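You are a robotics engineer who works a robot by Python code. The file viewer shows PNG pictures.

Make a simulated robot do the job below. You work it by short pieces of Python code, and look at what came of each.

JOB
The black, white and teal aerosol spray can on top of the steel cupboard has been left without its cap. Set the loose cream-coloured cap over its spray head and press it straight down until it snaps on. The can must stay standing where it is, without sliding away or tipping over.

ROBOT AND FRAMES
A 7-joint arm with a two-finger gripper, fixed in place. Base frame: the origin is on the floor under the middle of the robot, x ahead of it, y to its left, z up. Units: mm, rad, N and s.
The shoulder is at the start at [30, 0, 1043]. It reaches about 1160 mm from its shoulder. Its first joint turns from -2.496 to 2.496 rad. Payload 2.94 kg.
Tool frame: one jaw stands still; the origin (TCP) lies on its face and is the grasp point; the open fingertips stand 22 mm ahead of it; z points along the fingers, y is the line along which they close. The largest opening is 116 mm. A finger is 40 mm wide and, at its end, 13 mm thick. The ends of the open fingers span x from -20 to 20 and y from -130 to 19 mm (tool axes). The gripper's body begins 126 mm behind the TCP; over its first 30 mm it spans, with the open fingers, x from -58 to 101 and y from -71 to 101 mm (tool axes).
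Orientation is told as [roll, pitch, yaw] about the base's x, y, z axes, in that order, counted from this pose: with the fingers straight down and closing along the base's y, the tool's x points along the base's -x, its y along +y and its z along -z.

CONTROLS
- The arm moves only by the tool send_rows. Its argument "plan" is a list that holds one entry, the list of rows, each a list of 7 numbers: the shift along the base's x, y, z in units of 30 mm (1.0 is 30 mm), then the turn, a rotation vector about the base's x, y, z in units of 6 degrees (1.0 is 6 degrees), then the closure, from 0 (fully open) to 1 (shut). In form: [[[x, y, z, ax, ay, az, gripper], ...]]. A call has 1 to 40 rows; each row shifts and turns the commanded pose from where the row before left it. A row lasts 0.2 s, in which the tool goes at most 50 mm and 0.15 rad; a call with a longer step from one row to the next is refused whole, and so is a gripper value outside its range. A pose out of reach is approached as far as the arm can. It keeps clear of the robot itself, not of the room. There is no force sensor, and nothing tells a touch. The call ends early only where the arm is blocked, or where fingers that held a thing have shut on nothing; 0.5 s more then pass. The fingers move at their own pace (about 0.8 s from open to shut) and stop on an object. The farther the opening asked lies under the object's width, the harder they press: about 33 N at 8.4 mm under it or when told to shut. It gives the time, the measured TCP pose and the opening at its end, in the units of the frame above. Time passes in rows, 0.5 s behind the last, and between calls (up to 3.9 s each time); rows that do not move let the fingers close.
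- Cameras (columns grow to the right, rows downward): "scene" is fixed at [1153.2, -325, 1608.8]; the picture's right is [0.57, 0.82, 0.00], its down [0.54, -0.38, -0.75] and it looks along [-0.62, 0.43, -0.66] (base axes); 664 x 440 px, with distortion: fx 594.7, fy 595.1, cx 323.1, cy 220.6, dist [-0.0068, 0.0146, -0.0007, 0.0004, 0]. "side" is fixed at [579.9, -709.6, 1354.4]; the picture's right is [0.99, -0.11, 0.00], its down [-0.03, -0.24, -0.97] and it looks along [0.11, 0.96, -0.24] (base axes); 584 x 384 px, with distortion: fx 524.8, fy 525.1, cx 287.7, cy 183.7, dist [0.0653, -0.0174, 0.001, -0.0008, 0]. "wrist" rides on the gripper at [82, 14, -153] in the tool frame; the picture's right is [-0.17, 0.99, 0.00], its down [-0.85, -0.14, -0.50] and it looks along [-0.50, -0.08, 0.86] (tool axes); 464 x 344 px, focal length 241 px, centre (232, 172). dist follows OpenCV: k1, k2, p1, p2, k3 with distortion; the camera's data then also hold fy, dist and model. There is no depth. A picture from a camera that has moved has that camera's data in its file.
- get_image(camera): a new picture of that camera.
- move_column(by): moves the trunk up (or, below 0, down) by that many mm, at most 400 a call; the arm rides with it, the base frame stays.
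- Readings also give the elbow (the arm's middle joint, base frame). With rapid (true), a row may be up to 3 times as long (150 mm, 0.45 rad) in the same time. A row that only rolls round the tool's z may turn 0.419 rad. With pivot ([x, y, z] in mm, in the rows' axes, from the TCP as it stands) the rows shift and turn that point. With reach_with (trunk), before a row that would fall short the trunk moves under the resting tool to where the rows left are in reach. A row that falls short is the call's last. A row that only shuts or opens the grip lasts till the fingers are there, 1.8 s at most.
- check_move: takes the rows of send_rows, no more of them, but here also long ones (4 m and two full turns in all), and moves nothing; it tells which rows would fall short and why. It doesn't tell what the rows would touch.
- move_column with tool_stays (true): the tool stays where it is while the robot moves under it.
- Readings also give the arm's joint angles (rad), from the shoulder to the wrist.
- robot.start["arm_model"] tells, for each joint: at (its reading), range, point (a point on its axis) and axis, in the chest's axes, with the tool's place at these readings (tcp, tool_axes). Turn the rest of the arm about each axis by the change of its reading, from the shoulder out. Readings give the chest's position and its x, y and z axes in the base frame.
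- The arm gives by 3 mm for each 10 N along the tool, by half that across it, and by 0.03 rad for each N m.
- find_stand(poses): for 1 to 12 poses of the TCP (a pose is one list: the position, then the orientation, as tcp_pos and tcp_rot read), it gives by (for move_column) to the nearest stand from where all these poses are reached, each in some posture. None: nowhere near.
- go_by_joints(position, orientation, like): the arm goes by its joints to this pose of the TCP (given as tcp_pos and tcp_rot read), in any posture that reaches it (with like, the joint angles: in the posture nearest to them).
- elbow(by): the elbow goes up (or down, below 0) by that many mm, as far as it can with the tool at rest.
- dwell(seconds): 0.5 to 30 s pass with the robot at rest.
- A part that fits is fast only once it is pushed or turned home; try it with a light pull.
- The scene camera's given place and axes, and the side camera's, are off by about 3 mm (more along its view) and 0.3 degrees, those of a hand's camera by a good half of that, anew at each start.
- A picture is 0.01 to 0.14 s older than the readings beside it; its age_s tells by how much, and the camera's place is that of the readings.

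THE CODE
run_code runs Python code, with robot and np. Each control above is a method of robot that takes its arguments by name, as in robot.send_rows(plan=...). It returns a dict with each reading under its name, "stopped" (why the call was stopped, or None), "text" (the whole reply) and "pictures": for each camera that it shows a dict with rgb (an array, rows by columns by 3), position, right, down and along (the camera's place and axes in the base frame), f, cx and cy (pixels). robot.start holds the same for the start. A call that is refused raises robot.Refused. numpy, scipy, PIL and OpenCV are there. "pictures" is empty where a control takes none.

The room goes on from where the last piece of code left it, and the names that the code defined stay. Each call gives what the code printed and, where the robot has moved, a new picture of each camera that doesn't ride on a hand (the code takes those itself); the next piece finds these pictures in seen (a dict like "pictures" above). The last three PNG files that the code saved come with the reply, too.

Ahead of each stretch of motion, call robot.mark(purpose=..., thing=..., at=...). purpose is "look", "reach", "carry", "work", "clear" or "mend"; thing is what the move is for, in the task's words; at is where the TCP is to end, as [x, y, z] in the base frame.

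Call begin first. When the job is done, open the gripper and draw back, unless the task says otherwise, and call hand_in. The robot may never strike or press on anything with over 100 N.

Request:
begin()

```text
The code runs in /workdir/runs/start0.
time: 0.0
tcp_pos: [461.7, -132.6, 1248.0]
tcp_rot: [0.0, 0.0, 0.002]
width: 116.0
joint angles: [0.052, 0.082, 0.157, 0.297, -0.307, 0.564, -0.169]
elbow: [235.5, -90.3, 1582.3]
trunk travel left (down, up): [-222.0, 268.0]
chest position: [2.7, -0.2, 1126.9]
chest axes: [[1.0, 0.0, -0.0013], [0.0, 1.0, 0.0005], [0.0013, -0.0005, 1.0]]
at 0 s; pictures: scene, side
```

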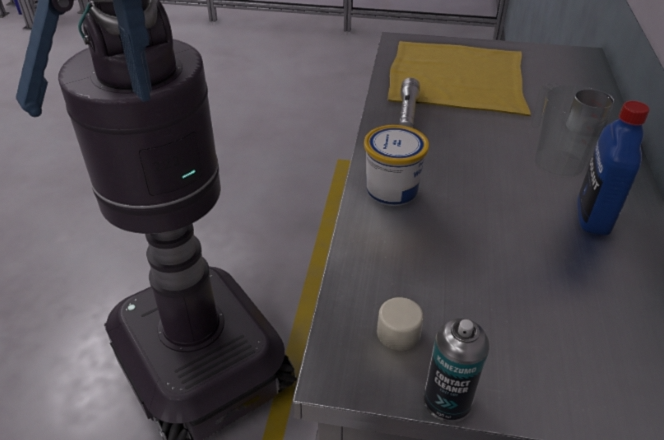

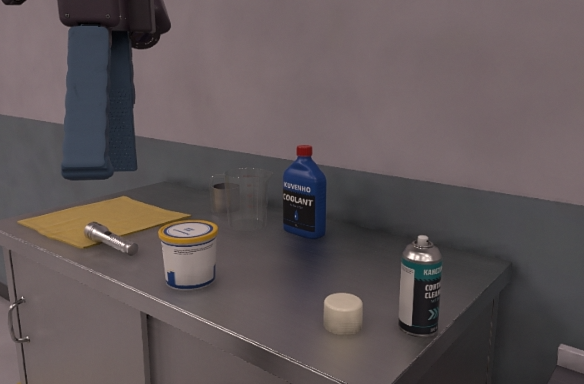

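```python
import cv2, json
from PIL import Image
print({k:(v if k not in('pictures',) else None) for k,v in robot.start.items()})
P={}
for c in ['scene','side','wrist']:
    r=robot.get_image(camera=c)
    P[c]=r['pictures'][c]
    print({k:v for k,v in P[c].items() if k!='rgb'})
def crop(p,x0,y0,x1,y1,s,name):
    im=cv2.resize(p['rgb'][y0:y1,x0:x1],None,fx=s,fy=s,interpolation=cv2.INTER_CUBIC)
    Image.fromarray(im).save(name)
crop(P['scene'],360,280,510,430,7,'a.png')
crop(P['side'],310,220,460,350,7,'b.png')
crop(P['wrist'],0,0,464,344,2,'c.png')
```

```text
{'stopped': None, 'text': 'time: 0.0\ntcp_pos: [461.7, -132.6, 1248.0]\ntcp_rot: [0.0, 0.0, 0.002]\nwidth: 116.0\njoint angles: [0.052, 0.082, 0.157, 0.297, -0.307, 0.564, -0.169]\nelbow: [235.5, -90.3, 1582.3]\ntrunk travel left (down, up): [-222.0, 268.0]\nchest position: [2.7, -0.2, 1126.9]\nchest axes: [[1.0, 0.0, -0.0013], [0.0, 1.0, 0.0005], [0.0013, -0.0005, 1.0]]', 'time': 0.0, 'tcp_pos': [461.7, -132.6, 1248.0], 'tcp_rot': [0.0, 0.0, 0.002], 'width': 116.0, 'joint angles': [0.052, 0.082, 0.157, 0.297, -0.307, 0.564, -0.169], 'elbow': [235.5, -90.3, 1582.3], 'trunk travel left (down, up)': [-222.0, 268.0], 'chest position': [2.7, -0.2, 1126.9], 'chest axes': [[1.0, 0.0, -0.0013], [0.0, 1.0, 0.0005], [0.0013, -0.0005, 1.0]], 'pictures': None, 'arm_model': {'at': [0.05149, 0.08133, 0.15743, 0.29671, -0.30735, 0.56409, -0.16877], 'range': [[-2.46091, 2.46091], [-0.41888, 0.64577], [-0.62832, 0.62832], [-0.29671, 0.64577], [-2.86234, 2.86234], [-0.68068, 0.68068], [-3.00197, 3.00197]], 'point': [[28.6, 0.5, -84.0], [44.9, -0.2, 136.3], [76.9, -12.5, 267.8], [234.0, -92.7, 456.0], [300.7, -104.0, 464.4], [457.1, -130.7, 385.3], [457.2, -130.7, 325.3]], 'axis': [[0.0013, -0.0005, -1.0], [0.1545, 2.996, -0.0013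], [1.9387, -0.1002, -0.4809], [0.4933, 3.7837, 1.2002], [0.9783, -0.1665, 0.1229], [0.5034, 2.9575, -0.0005], [0.0019, -0.0005, -1.0]], 'slides': [False, False, False, False, False, False, False], 'tcp': [457.6, -130.8, 122.3], 'tool_axes': [[-1.0, -0.0001, -0.0019], [-0.0001, 1.0, -0.0005], [0.0019, -0.0005, -1.0]]}}
{'position': array([1153.2, -325. , 1608.8]), 'right': array([0.5733, 0.8193, 0.    ]), 'down': array([ 0.5389, -0.3771, -0.7532]), 'along': array([-0.6171,  0.4318, -0.6578]), 'f': 594.7, 'cx': 323.1, 'cy': 220.6, 'fy': 595.1, 'dist': array([-0.0068,  0.0146, -0.0007,  0.0004,  0.    ]), 'model': 'radial', 'age_s': 0.078}
{'position': array([ 579.9, -709.6, 1354.4]), 'right': array([ 0.9937, -0.1118,  0.    ]), 'down': array([-0.0273, -0.2422, -0.9698]), 'along': array([ 0.1084,  0.9638, -0.2437]), 'f': 524.8, 'cx': 287.7, 'cy': 183.7, 'fy': 525.1, 'dist': array([ 0.0653, -0.0174,  0.001 , -0.0008,  0.    ]), 'model': 'radial', 'age_s': 0.065}
{'position': array([ 378.5, -118.7, 1399.7]), 'right': array([1.656e-01, 9.862e-01, 6.000e-04]), 'down': array([ 0.8522, -0.1434,  0.5032]), 'along': array([ 0.4963, -0.0829, -0.8642]), 'f': 241.0, 'cx': 232.0, 'cy': 172.0, 'age_s': 0.053}
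at 0 s; pictures: a.png, b.png, c.png
```

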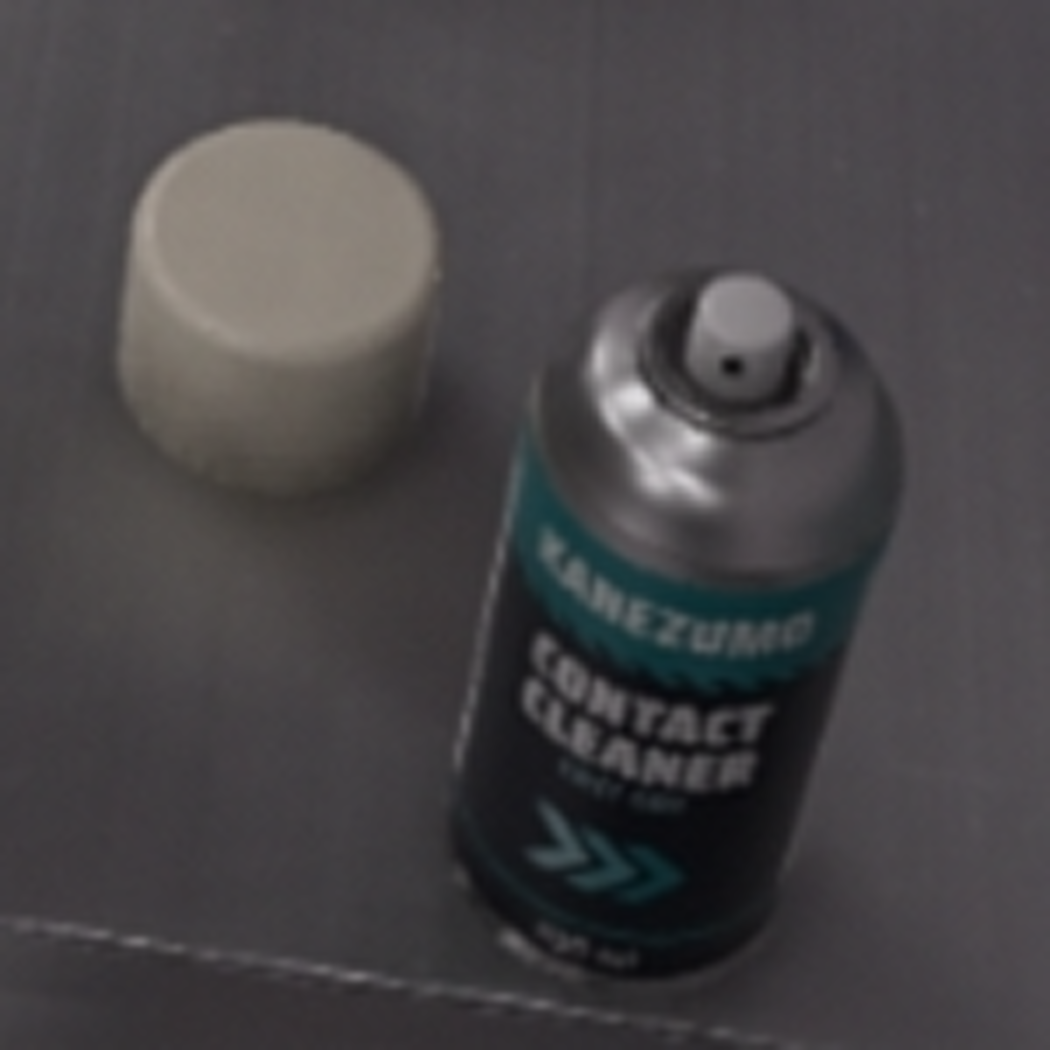

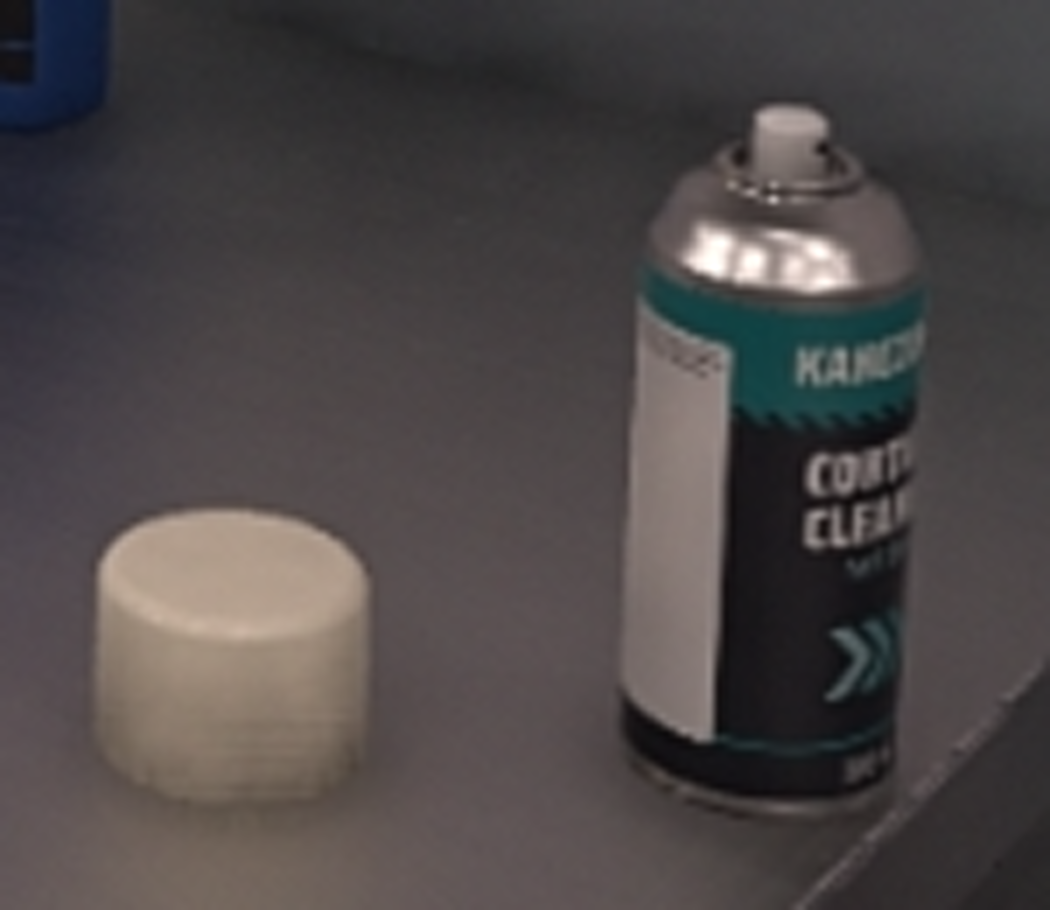

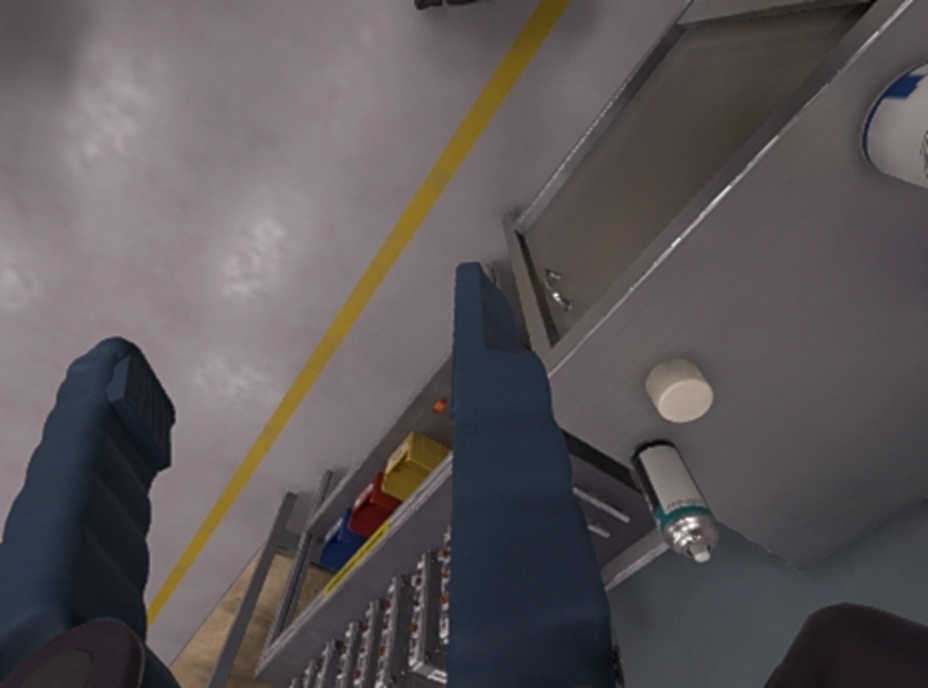

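```python
from scipy.optimize import least_squares
from scipy.spatial.transform import Rotation as Rot
def Rm(p):
    M=np.array([p['right'],p['down'],p['along']],float)
    U,S,V=np.linalg.svd(M); return U@V
def K(p): return np.array([[p['f'],0,p['cx']],[0,p.get('fy',p['f']),p['cy']],[0,0,1.]])
def D(p): return np.array(p.get('dist',np.zeros(5)),float)
def proj(p,X):
    X=np.atleast_2d(np.array(X,float)); c=(X-p['position'])@Rm(p).T
    uv,_=cv2.projectPoints(c,np.zeros(3),np.zeros(3),K(p),D(p)); return uv[:,0]
def ray(p,uv):
    n=cv2.undistortPoints(np.array([[uv]],float),K(p),D(p))[0,0]
    d=Rm(p).T@np.array([n[0],n[1],1]); return d/np.linalg.norm(d)
def tri(obs):
    A=np.zeros((3,3));b=np.zeros(3)
    for p,uv in obs:
        d=ray(p,uv);M=np.eye(3)-np.outer(d,d);A+=M;b+=M@p['position']
    X=np.linalg.solve(A,b)
    return X,[np.round(proj(p,X)[0]-uv,2) for p,uv in obs]
def cs(x,y,x0,y0,s): return np.array([x0+(x+.5)/s-.5,y0+(y+.5)/s-.5])
for nm,a,b,c in [('captop',(289,238),(234,570),(686,402)),('nozzle',(745,307),(791,122),(702,556))]:
    o=[(P['scene'],cs(*a,360,280,7)),(P['side'],cs(*b,310,220,7)),(P['wrist'],cs(*c,0,0,2))]
    print(nm,tri(o[:2]),tri(o))
crop(P['wrist'],300,165,380,295,8,'c.png')
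```

```text
captop (array([762.78407522,  84.23164196, 948.082199  ]), [array([ 0.  , -0.22]), array([0.12, 0.14])]) (array([761.73196834,  83.34208384, 946.6421417 ]), [array([-1.03,  0.25]), array([-0.4 ,  1.21]), array([1.21, 0.96])])
nozzle (array([ 886.06750306,   64.86167019, 1063.7791834 ]), [array([ 0. , -0.1]), array([0.05, 0.05])]) (array([ 885.0097071,   63.9872114, 1061.6625194]), [array([-1.48,  0.82]), array([-0.47,  1.5 ]), array([1.6, 1.6])])
at 0 s; pictures: c.png
```

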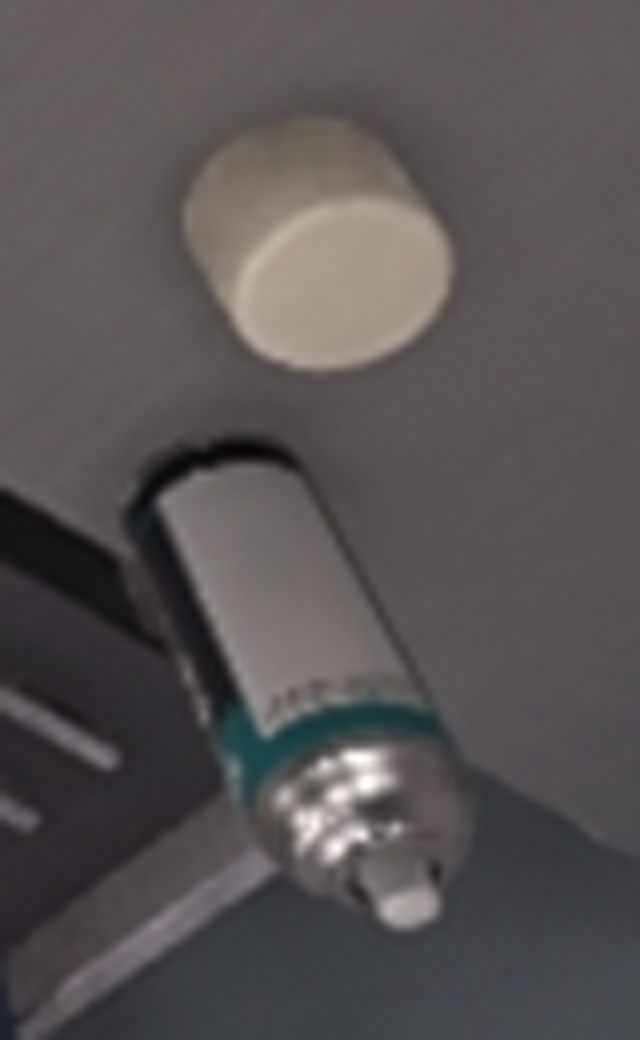

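```python
def avg(cam,n=8):
    ps=[robot.get_image(camera=cam)['pictures'][cam] for _ in range(n)]
    p=dict(ps[-1]); p['rgb']=np.mean([q['rgb'].astype(float) for q in ps],0).round().astype(np.uint8); return p
P0={c:avg(c) for c in ['scene','side','wrist']}
def circ(c,r,n=120,R=np.eye(3)):
    t=np.linspace(0,2*np.pi,n); return np.array(c)+np.c_[r*np.cos(t),r*np.sin(t),0*t]@R.T
def over(p,box,s,curves,name=None,gain=1.4):
    x0,y0,x1,y1=box
    im=cv2.resize(p['rgb'][y0:y1,x0:x1],None,fx=s,fy=s,interpolation=cv2.INTER_CUBIC)
    im=np.clip(im*gain,0,255).astype(np.uint8)
    cols=[(255,0,0),(0,255,0),(0,128,255),(255,255,0),(255,0,255),(0,255,255)]
    for i,cu in enumerate(curves):
        uv=(proj(p,cu)-[x0,y0]+.5)*s-.5
        for u in uv: cv2.circle(im,(int(round(u[0])),int(round(u[1]))),1,cols[i%6],-1)
    if name: Image.fromarray(im).save(name)
    return im
cu=[circ([762.8,84.2,946],30),circ([762.8,84.2,903],30),circ([886,64.9,1063.8],7.5,40),circ([886,64.9,1020],31.5),circ([886,64.9,905],31.5),circ([886,64.9,1048],15,60)]
over(P0['scene'],(360,280,510,430),7,cu,'a.png');over(P0['side'],(310,220,460,350),7,cu,'b.png');over(P0['wrist'],(300,165,380,295),8,cu,'c.png');
```

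```text
at 0 s; pictures: a.png, b.png, c.png
```

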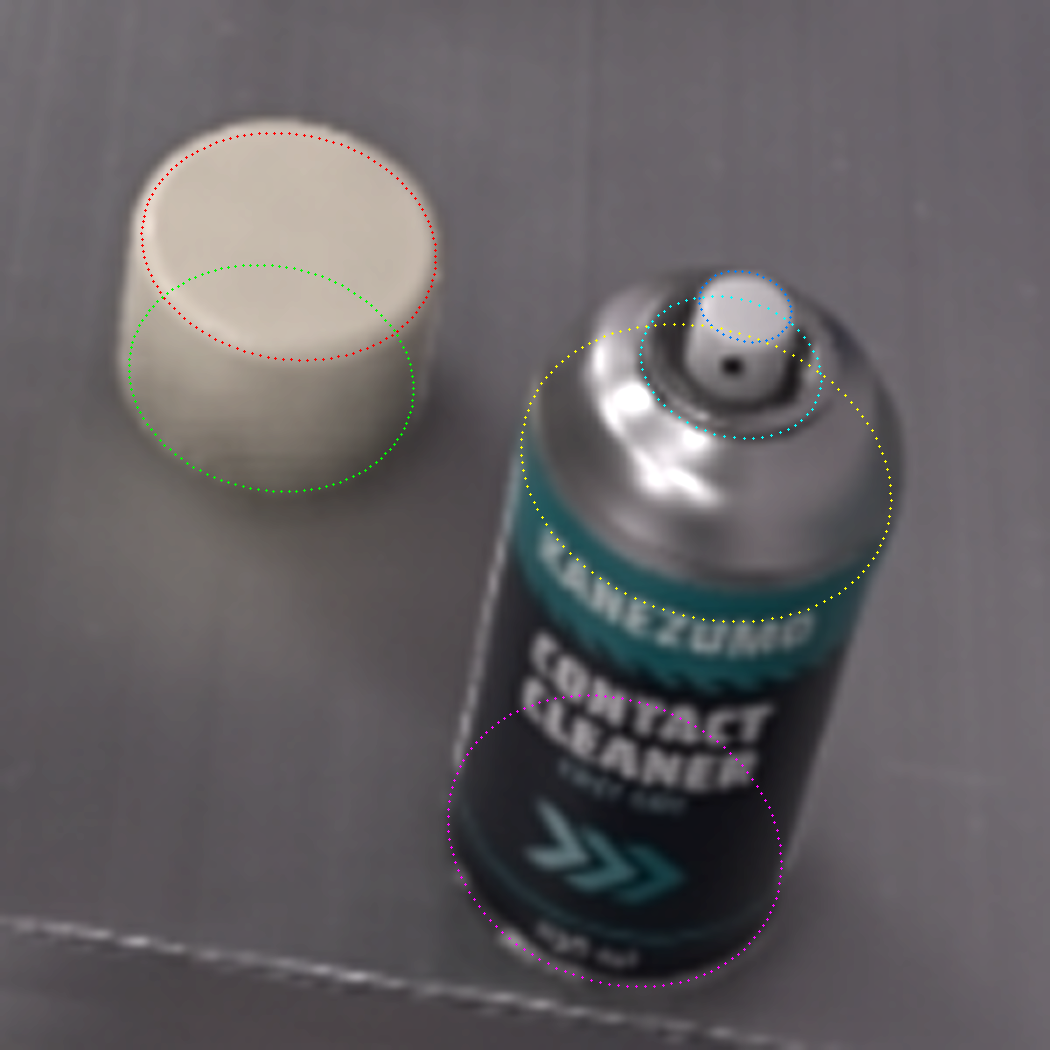

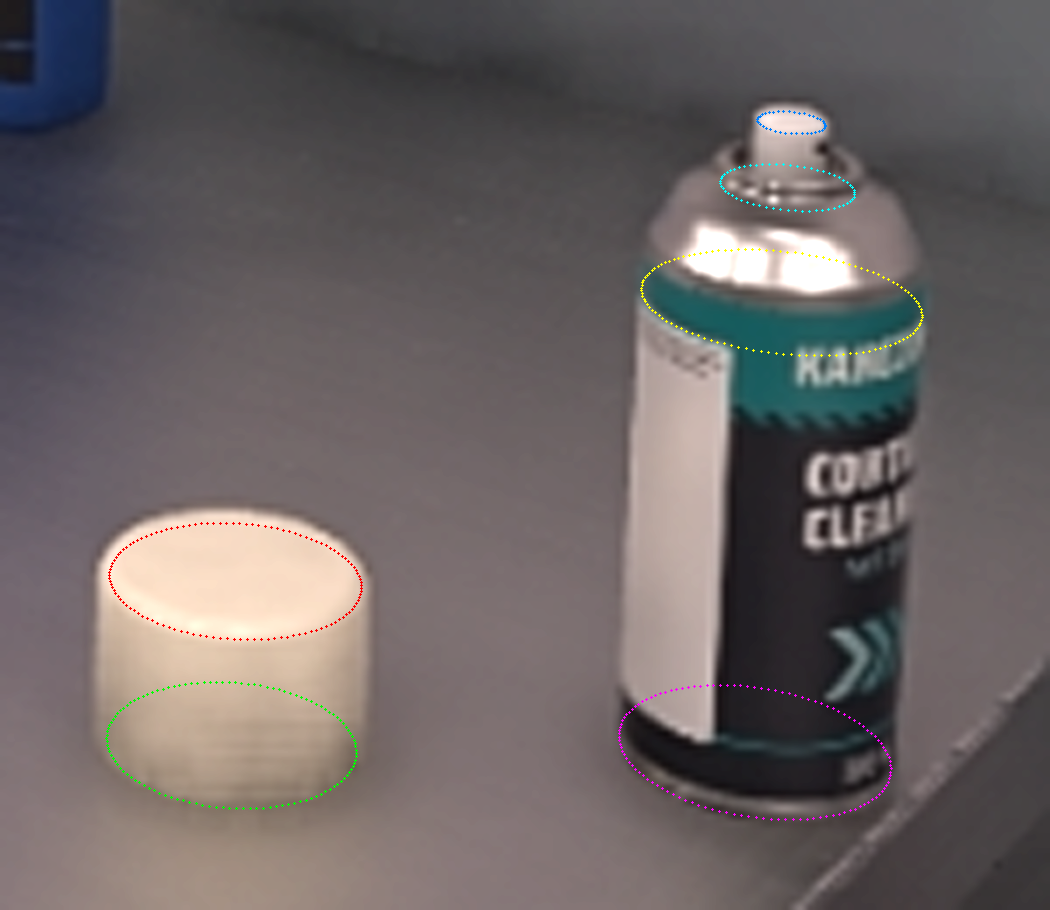

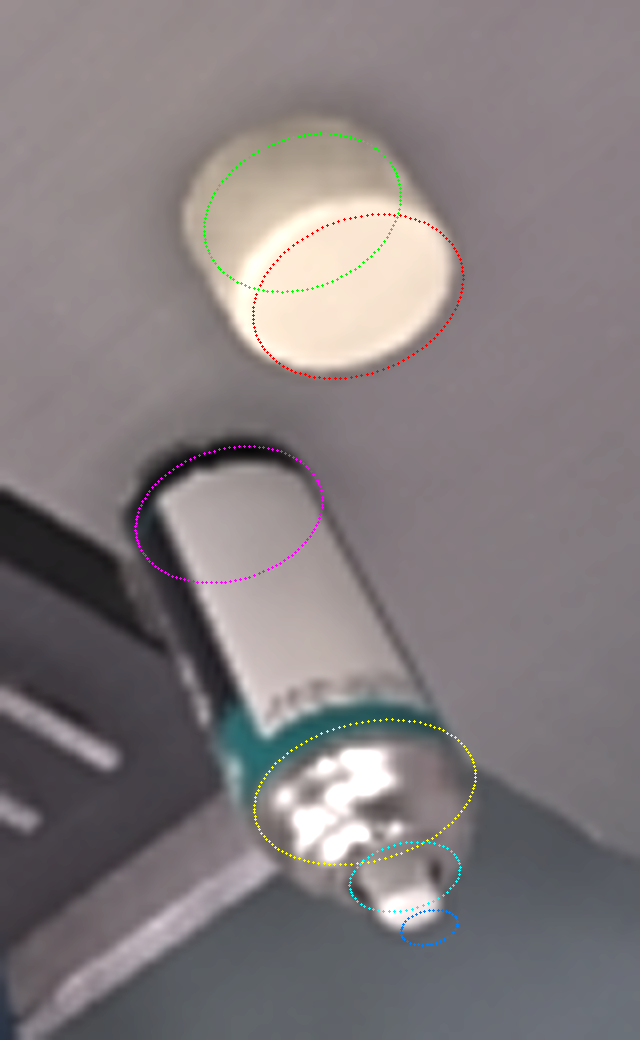

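```python
R0=np.diag([-1.,1,-1])
def Rtool(rot): return Rot.from_euler('xyz',rot).as_matrix()@R0
def t2b(r,pts): return np.array(r['tcp_pos'])+np.atleast_2d(pts)@Rtool(r['tcp_rot']).T
def line(a,b,n=20): return np.linspace(a,b,n)
S=robot.start
cu=[t2b(S,np.r_[line([-20,0,22],[20,0,22]),line([0,0,22],[0,0,-126],40)]),t2b(S,np.r_[line([-20,-116,22],[20,-116,22]),line([0,0,0],[0,-116,0])])]
over(P0['scene'],(0,0,200,140),5,cu,'a.png',2.2);over(P0['side'],(30,0,200,200),5,cu,'b.png',2);over(P0['wrist'],(0,100,330,344),3,cu,'c.png',2);
```

```text
at 0 s; pictures: a.png, b.png, c.png
```

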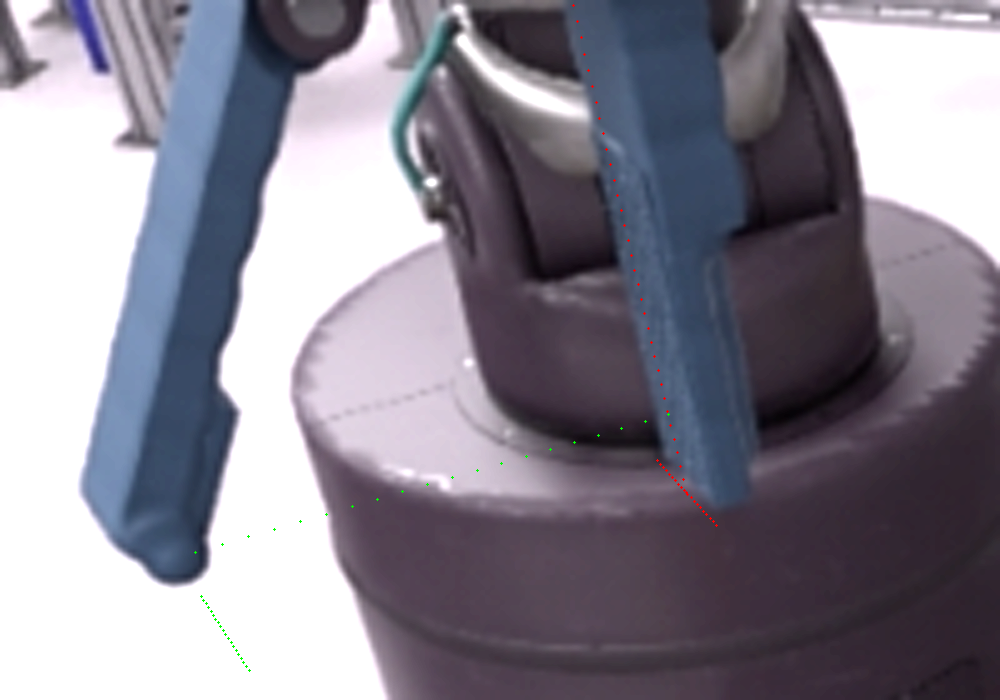

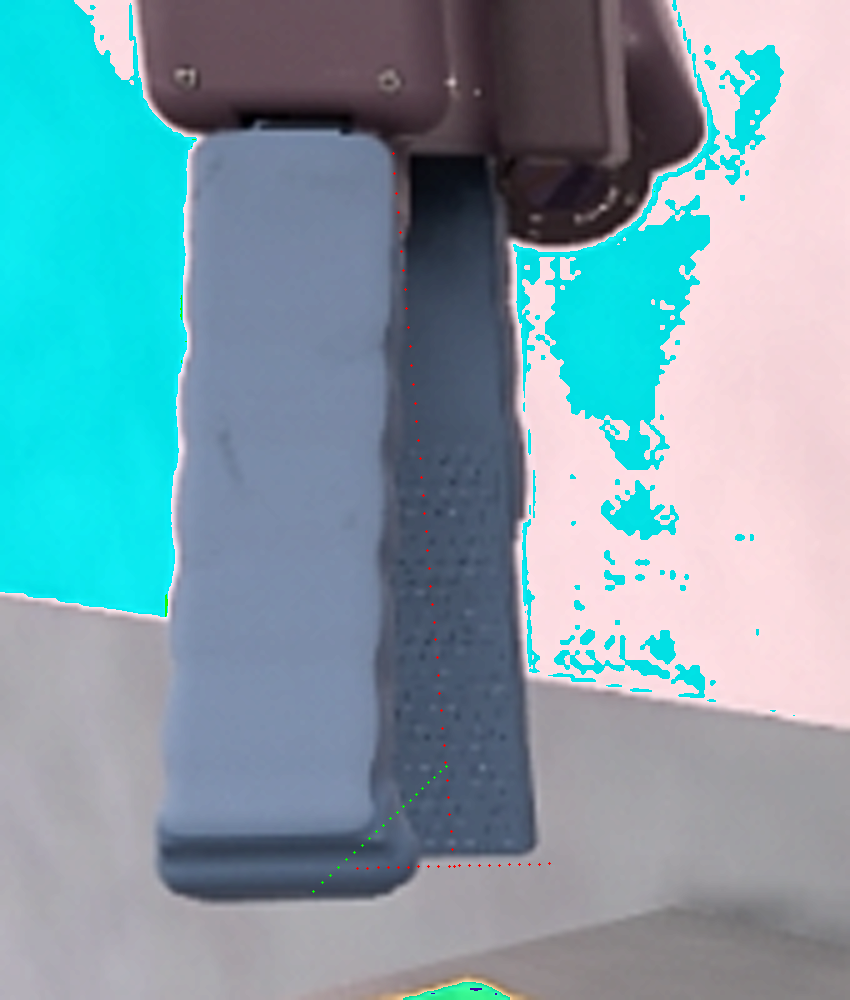

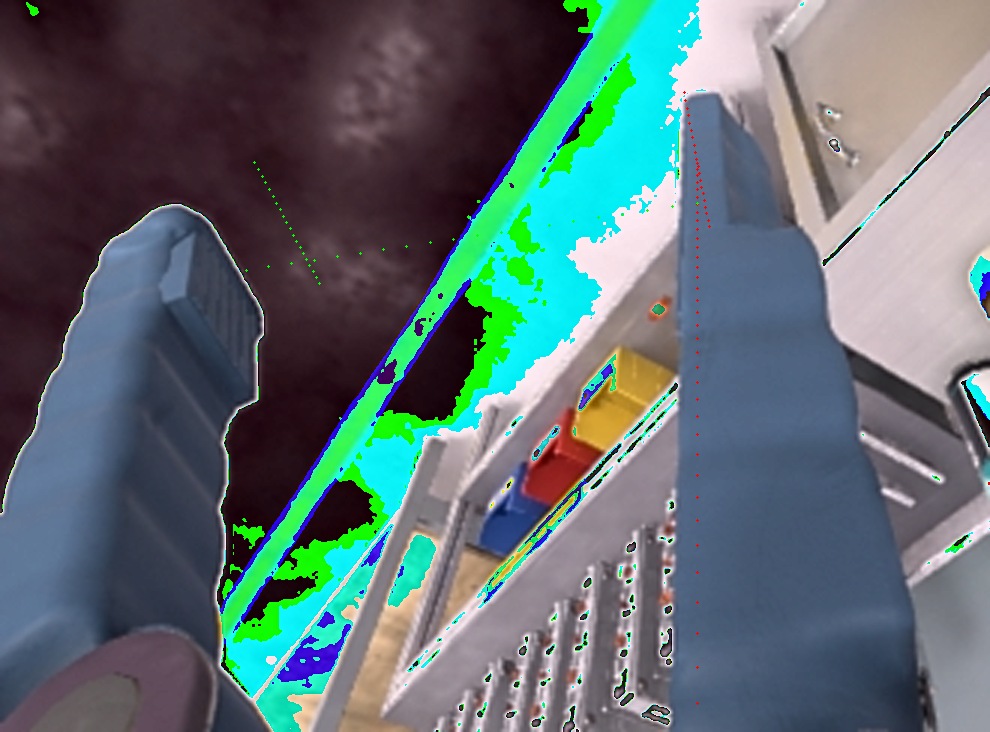

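```python
def over(p,box,s,curves,name=None,gain=1.4):
    x0,y0,x1,y1=box
    im=cv2.resize(p['rgb'][y0:y1,x0:x1],None,fx=s,fy=s,interpolation=cv2.INTER_CUBIC)
    im=np.clip(im.astype(float)*gain,0,255).astype(np.uint8)
    cols=[(255,0,0),(0,255,0),(0,128,255),(255,255,0),(255,0,255),(0,255,255)]
    for i,cu in enumerate(curves):
        uv=(proj(p,cu)-[x0,y0]+.5)*s-.5
        for u in uv: cv2.circle(im,(int(round(u[0])),int(round(u[1]))),1,cols[i%6],-1)
    if name: Image.fromarray(im).save(name)
    return im
def toolplane(p,r,uv,ax,val):
    Rt=Rtool(r['tcp_rot']);o=Rt.T@(p['position']-np.array(r['tcp_pos']));d=Rt.T@ray(p,uv)
    return np.round(o+d*(val-o[ax])/d[ax],1)
for q in [(237,412),(208,550),(178,583),(140,550),(320,5),(715,503),(748,497),(650,180),(295,75)]:
    print('scene',q,toolplane(P0['scene'],S,cs(*q,0,0,5),0,-19))
for q in [(195,232),(183,298),(165,298),(172,206),(100,255),(70,720),(688,96),(718,93),(680,230),(672,700)]:
    print('wrist',q,toolplane(P0['wrist'],S,cs(*q,0,100,3),0,19))
for q in [(262,320),(255,398)]:
    print('wrist far',q,toolplane(P0['wrist'],S,cs(*q,0,100,3),0,-19))
over(P0['wrist'],(0,100,330,344),3,[],'c.png',1.8);
```

```text
scene (237, 412) [-19.  -99.9 -39.4]
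scene (208, 550) [ -19.  -115.4   -9.4]
scene (178, 583) [ -19.  -123.9   -3.7]
scene (140, 550) [ -19. -129.  -14.]
scene (320, 5) [ -19.   -57.9 -121.7]
scene (715, 503) [-19.    1.2  16.7]
scene (748, 497) [-19.    9.8  17.8]
scene (650, 180) [-19.    3.  -67.5]
scene (295, 75) [ -19.   -66.9 -108.7]
wrist (195, 232) [  19.  -110.5  -13.8]
wrist (183, 298) [ 19.  -94.7 -41.9]
wrist (165, 298) [ 19.  -99.1 -40.9]
wrist (172, 206) [  19.  -127.5    3.1]
wrist (100, 255) [  19.  -130.3  -18.1]
wrist (70, 720) [  19.   -56.7 -116.7]
wrist (688, 96) [19.   1.  21.5]
wrist (718, 93) [19.   8.6 20.2]
wrist (680, 230) [ 19.    0.2 -43.6]
wrist (672, 700) [  19.     1.1 -119.7]
wrist far (262, 320) [ -19.  -123.9    5.1]
wrist far (255, 398) [ -19.  -107.6  -27.4]
at 0 s; pictures: c.png
```

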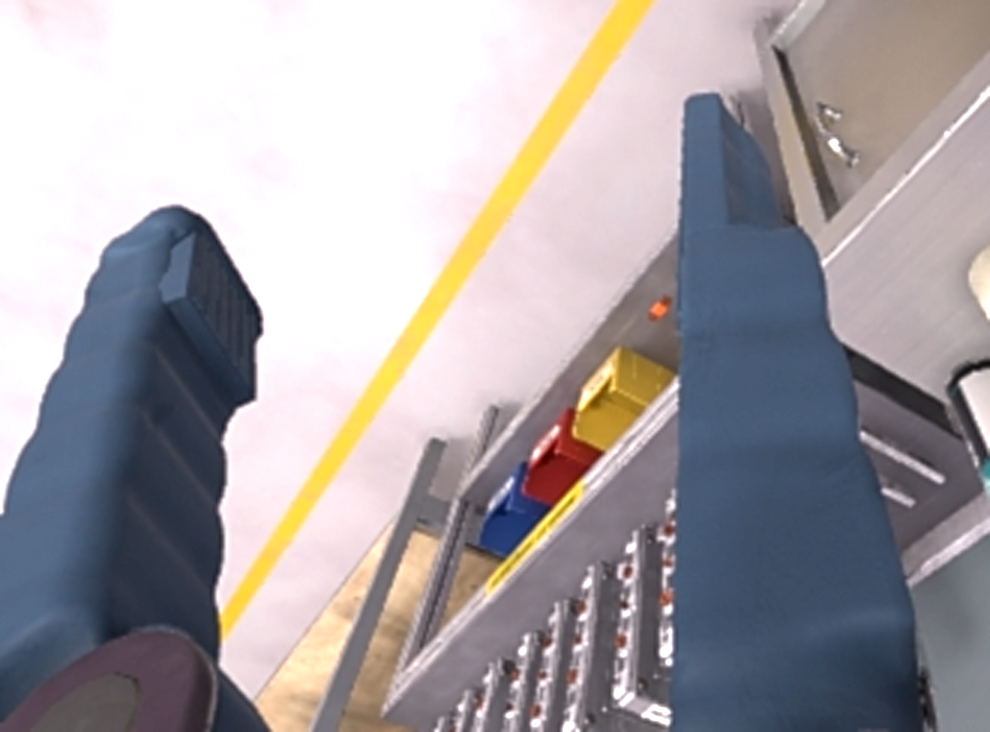

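```python
def rows_to(d,n,g0,g1=None,rv=(0,0,0)):
    g1=g0 if g1 is None else g1
    t=np.linspace(0,1,n+1); s=0.5-0.5*np.cos(np.pi*t)
    return [list(np.array(d,float)*ds/30)+list(np.degrees(np.array(rv,float))*ds/6)+[float(g0+(g1-g0)*si)] for ds,si in zip(np.diff(s),s[1:])]
W=np.array([[461.7,-132.6,1248],[761,122,1010],[761,117,935],[761,117,1120],[885,97,1120],[885,97,1045]])
rows=[list(d/30)+[0,0,0,0] for d in np.diff(W,axis=0)]
print(robot.check_move(plan=[rows])['text'])
print(robot.find_stand(poses=[list(w)+[0,0,0] for w in W])['text'])
print('tub',tri([(P0['scene'],np.array([396,142.])),(P0['side'],np.array([188,230.]))]))
```

```text
would fall short: row 1, 2, 3, 4, 5 (row 1: joint 6 at its end (1 is at the shoulder); short by 33.0 mm and 0.0 rad; no clear posture reaches the last pose from here; it does with the tool turned by [0.0, -0.524, 0.0] rad about the base axes; with reach_with the robot looks for a place from which the rows are in reach)
by: None
tub (array([ 493.74131098,  296.28704376, 1011.88648216]), [array([0.04, 0.5 ]), array([-0.25, -0.38])])
at 0 s; pictures: scene, side
```

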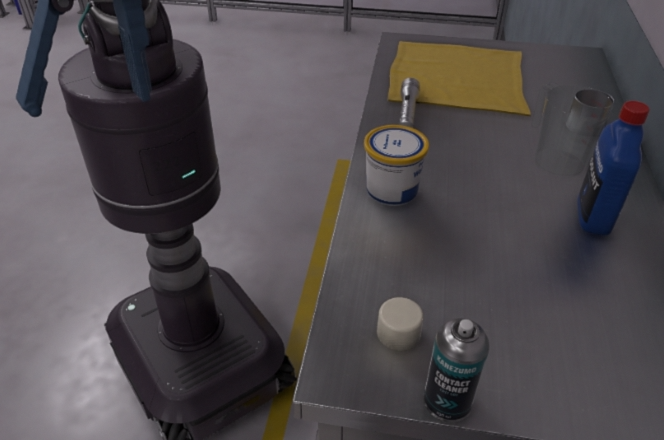

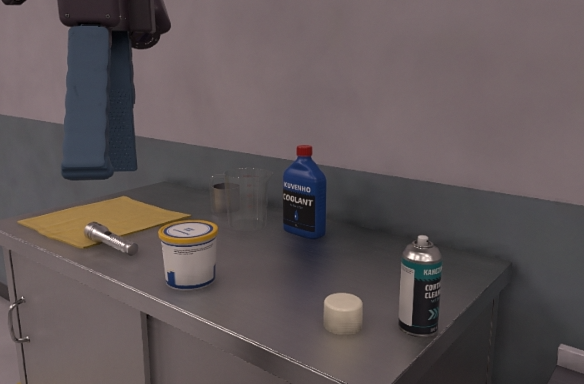

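```python
for th in [0,5,10,15,20,25,30,35,40,50,60]:
    out=[]
    for w in W[1:]:
        out.append(robot.find_stand(poses=[list(w)+[0,-np.radians(th),0]])['by'])
    print(th,out,robot.find_stand(poses=[list(w)+[0,-np.radians(th),0] for w in W[1:]])['text'])
```

```text
0 [None, None, None, None, None] by: None
5 [200.0, 100.0, 200.0, None, None] by: None
10 [100.0, 0.0, 200.0, None, None] by: None
15 [0.0, 0.0, 100.0, None, None] by: None
20 [0.0, 0.0, 100.0, None, None] by: None
25 [0.0, 0.0, 0.0, 200.0, 100.0] by: None
30 [0.0, 0.0, 0.0, 200.0, 200.0] by: 200.0
35 [0.0, 0.0, 0.0, 200.0, 100.0] by: 200.0
40 [0.0, 0.0, 0.0, 100.0, 100.0] by: 100.0
50 [0.0, 0.0, 0.0, 0.0, 0.0] by: 0.0
60 [0.0, 0.0, 0.0, 0.0, 0.0] by: 0.0
at 0 s; pictures: scene, side
```

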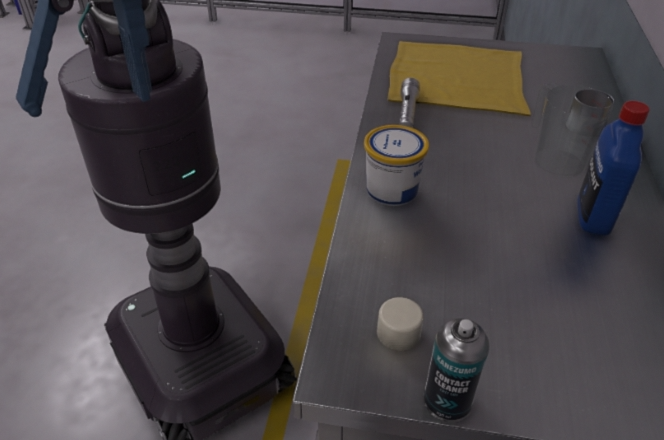

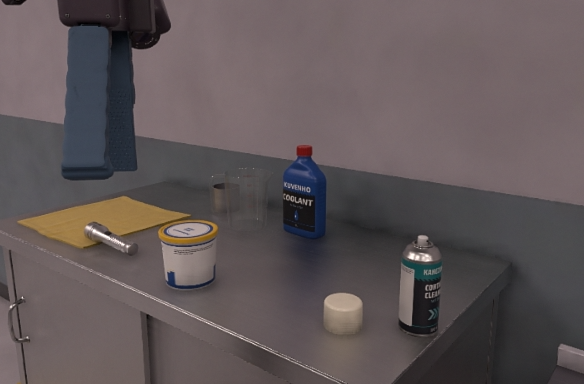

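```python
def chk(th,yaw,Wp):
    rv=Rot.from_euler('xyz',[0,-np.radians(th),yaw]).as_rotvec()
    d=np.diff(Wp,axis=0)
    rows=[list(d[0]/30)+list(np.degrees(rv)/6)+[0]]+[list(x/30)+[0,0,0,0] for x in d[1:]]
    return robot.check_move(plan=[rows])['text']
for th in [40,45,48,50,53,56]:
  for zt,xt in [(1115,885),(1150,900)]:
    Wp=np.array([[461.7,-132.6,1248],[720,120,1000],[761,117,935],[761,117,zt],[xt,97,zt],[xt,97,1035]])
    print(th,zt,chk(th,0.11,Wp))
```

```text
40 1115 every row is in reach
40 1150 every row is in reach
45 1115 every row is in reach
45 1150 every row is in reach
48 1115 every row is in reach
48 1150 every row is in reach
50 1115 every row is in reach
50 1150 every row is in reach
53 1115 every row is in reach
53 1150 every row is in reach
56 1115 every row is in reach
56 1150 every row is in reach
at 0 s; pictures: scene, side
```

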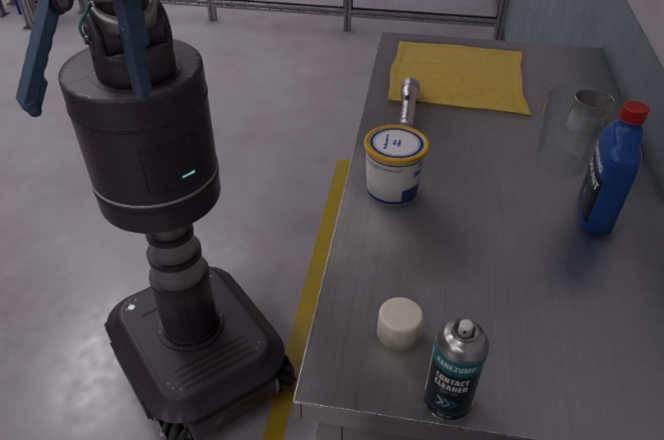

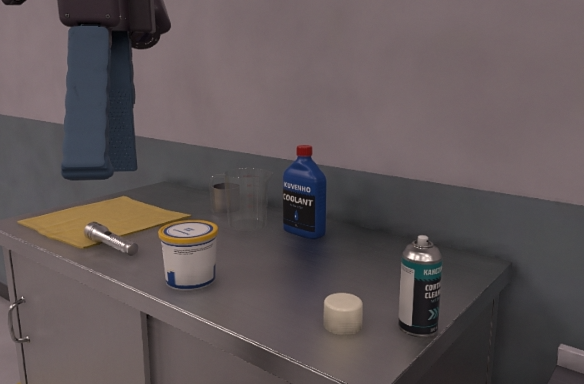

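```python
for th in [25,30,33,36,38]:
  for zt,xt in [(1115,885),(1150,900)]:
    Wp=np.array([[461.7,-132.6,1248],[720,120,1000],[761,117,935],[761,117,zt],[xt,97,zt],[xt,97,1035]])
    print(th,zt,chk(th,0.11,Wp)[:150])
```

```text
25 1115 would fall short: row 4, 5 (row 4: the arm can't take that pose from this posture; short by 31.0 mm and 0.0 rad; the last pose is in reach with the tr
25 1150 would fall short: row 4, 5 (row 4: the arm can't take that pose from this posture; short by 59.0 mm and 0.0 rad; no clear posture reaches the last pos
30 1115 every row is in reach
30 1150 would fall short: row 4, 5 (row 4: the arm can't take that pose from this posture; short by 31.0 mm and 0.0 rad; another posture of the arm reaches th
33 1115 every row is in reach
33 1150 would fall short: row 4 (row 4: the arm can't take that pose from this posture; short by 13.0 mm and 0.0 rad; another posture of the arm reaches the l
36 1115 every row is in reach
36 1150 every row is in reach
38 1115 every row is in reach
38 1150 every row is in reach
at 0 s; pictures: scene, side
```

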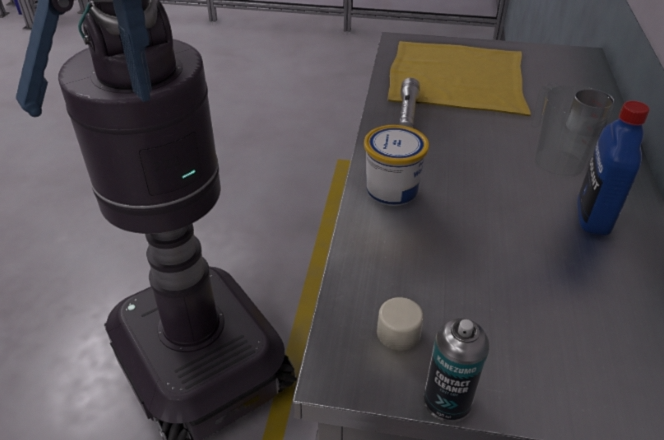

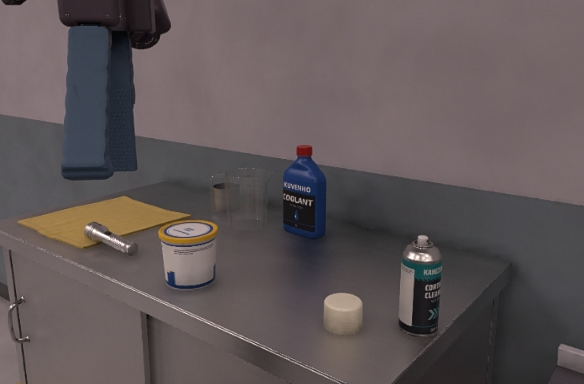

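```python
TH=np.radians(40);YAW=0.11
U=np.array([np.cos(YAW),np.sin(YAW),0]);V=np.array([-np.sin(YAW),np.cos(YAW),0]);Z=np.array([0,0,1.])
Rg=Rot.from_euler('xyz',[0,-TH,YAW])
tz=Rtool([0,-TH,YAW])[:,2]
G=np.array([761.5,83,938])+33.5*V+4*U
pre=G-62*tz+4*V
rv=(Rg*Rot.from_euler('xyz',S['tcp_rot']).inv()).as_rotvec()
rows=rows_to(pre-np.array(S['tcp_pos']),17,0,0.15,rv)
print(pre,robot.check_move(plan=[rows])['text'])
robot.mark(purpose='reach',thing='cream-coloured cap',at=[float(x) for x in G])
r1=robot.send_rows(plan=[rows]);print(r1['text'])
cmd=pre.copy()
P1={c:avg(c) for c in ['scene','side','wrist']}
r1=robot.get_image(camera='wrist');print(r1['text'])
cu=[circ([761.5,83,944],32.3),circ([761.5,83,905],32.3),circ([885,64,1062],8,40),circ([885,64,1030],32.3),circ([885,64,905],32.3)]
over(P1['wrist'],(0,0,464,344),2,cu,'c.png',1.3);
```

```text
[721.74717292 116.33749072 985.49475547] every row is in reach
time: 4.6
tcp_pos: [719.8, 118.2, 986.5]
tcp_rot: [0.001, -0.694, 0.105]
width: 98.7
joint angles: [-0.14, 0.236, -0.079, 0.452, -0.087, -0.023, 0.269]
elbow: [390.1, 83.9, 1402.6]
joints allow a turn about the tool's z of: [4.887, -5.236]
trunk travel left (down, up): [-222.0, 268.0]
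chest position: [2.9, 0.6, 1127.3]
chest axes: [[1.0, 0.0, -0.0019], [0.0, 1.0, -0.0004], [0.0019, 0.0004, 1.0]]
taken
at 5 s; pictures: scene, side, c.png
```

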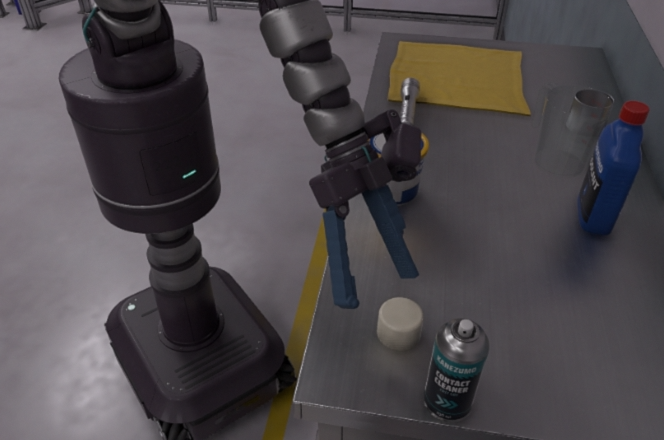

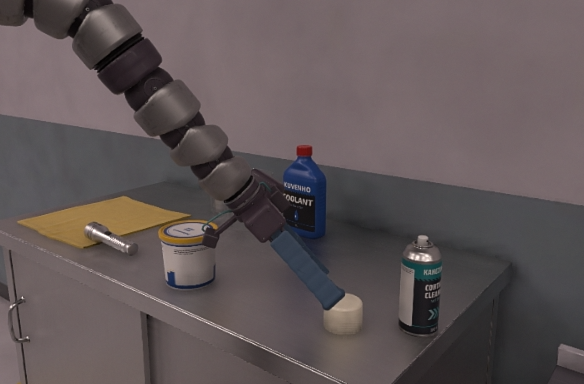

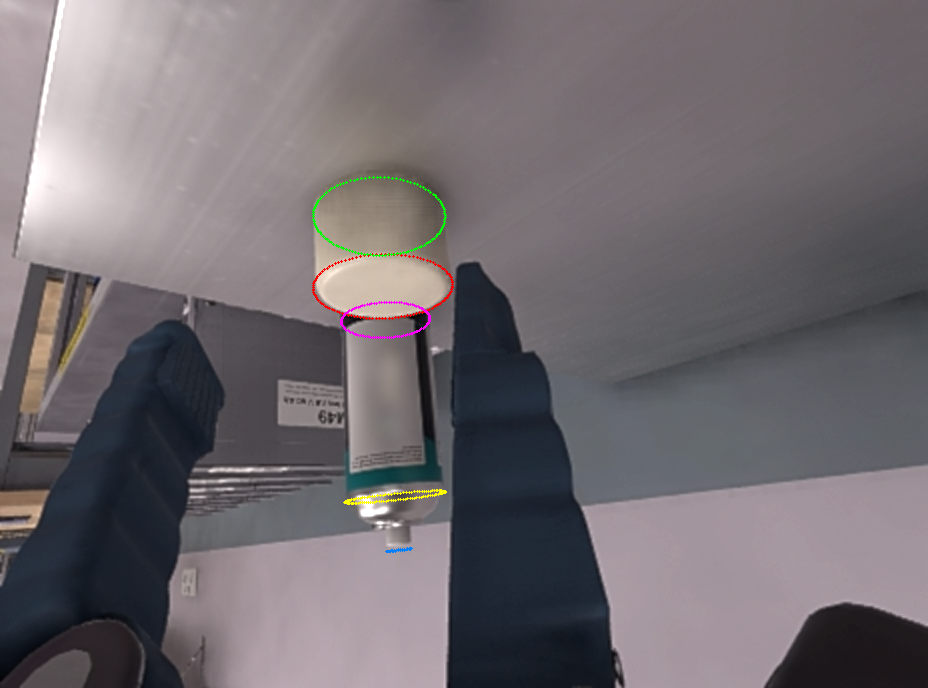

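```python
r1=dict(tcp_pos=[719.8,118.2,986.5],tcp_rot=[0.001,-0.694,0.105])
print({k:v for k,v in P1['wrist'].items() if k!='rgb'})
for p,r in [(P0['wrist'],S),(P1['wrist'],r1)]:
    Rt=Rtool(r['tcp_rot']);print(Rt.T@(p['position']-r['tcp_pos']),(Rm(p)@Rt).round(4))
over(P1['wrist'],(140,70,260,285),6,cu,'c.png',1.5);
f=[t2b(r1,np.r_[line([-20,0,22],[20,0,22]),line([-20,0,22],[-20,0,-100],30),line([20,0,22],[20,0,-100],30)])]
over(P1['scene'],(310,180,450,360),6,f+cu,'a.png',1.8);over(P1['side'],(260,220,380,345),8,f+cu,'b.png',1.8);
```

```text
{'position': array([ 557.3,  114.3, 1050.9]), 'right': array([0.0224, 0.994 , 0.1067]), 'down': array([ 0.3454, -0.1079,  0.9323]), 'along': array([ 0.9382,  0.0161, -0.3458]), 'f': 241.0, 'cx': 232.0, 'cy': 172.0, 'age_s': 0.036}
[  83.17203362   14.06637209 -151.7       ] [[-1.676e-01  9.859e-01 -6.000e-04]
 [-8.519e-01 -1.451e-01 -5.032e-01]
 [-4.961e-01 -8.390e-02  8.642e-01]]
[  83.3476407    13.305768   -153.11742987] [[-1.654e-01  9.862e-01 -2.000e-04]
 [-8.516e-01 -1.430e-01 -5.043e-01]
 [-4.973e-01 -8.320e-02  8.636e-01]]
at 5 s; pictures: c.png, a.png, b.png
```

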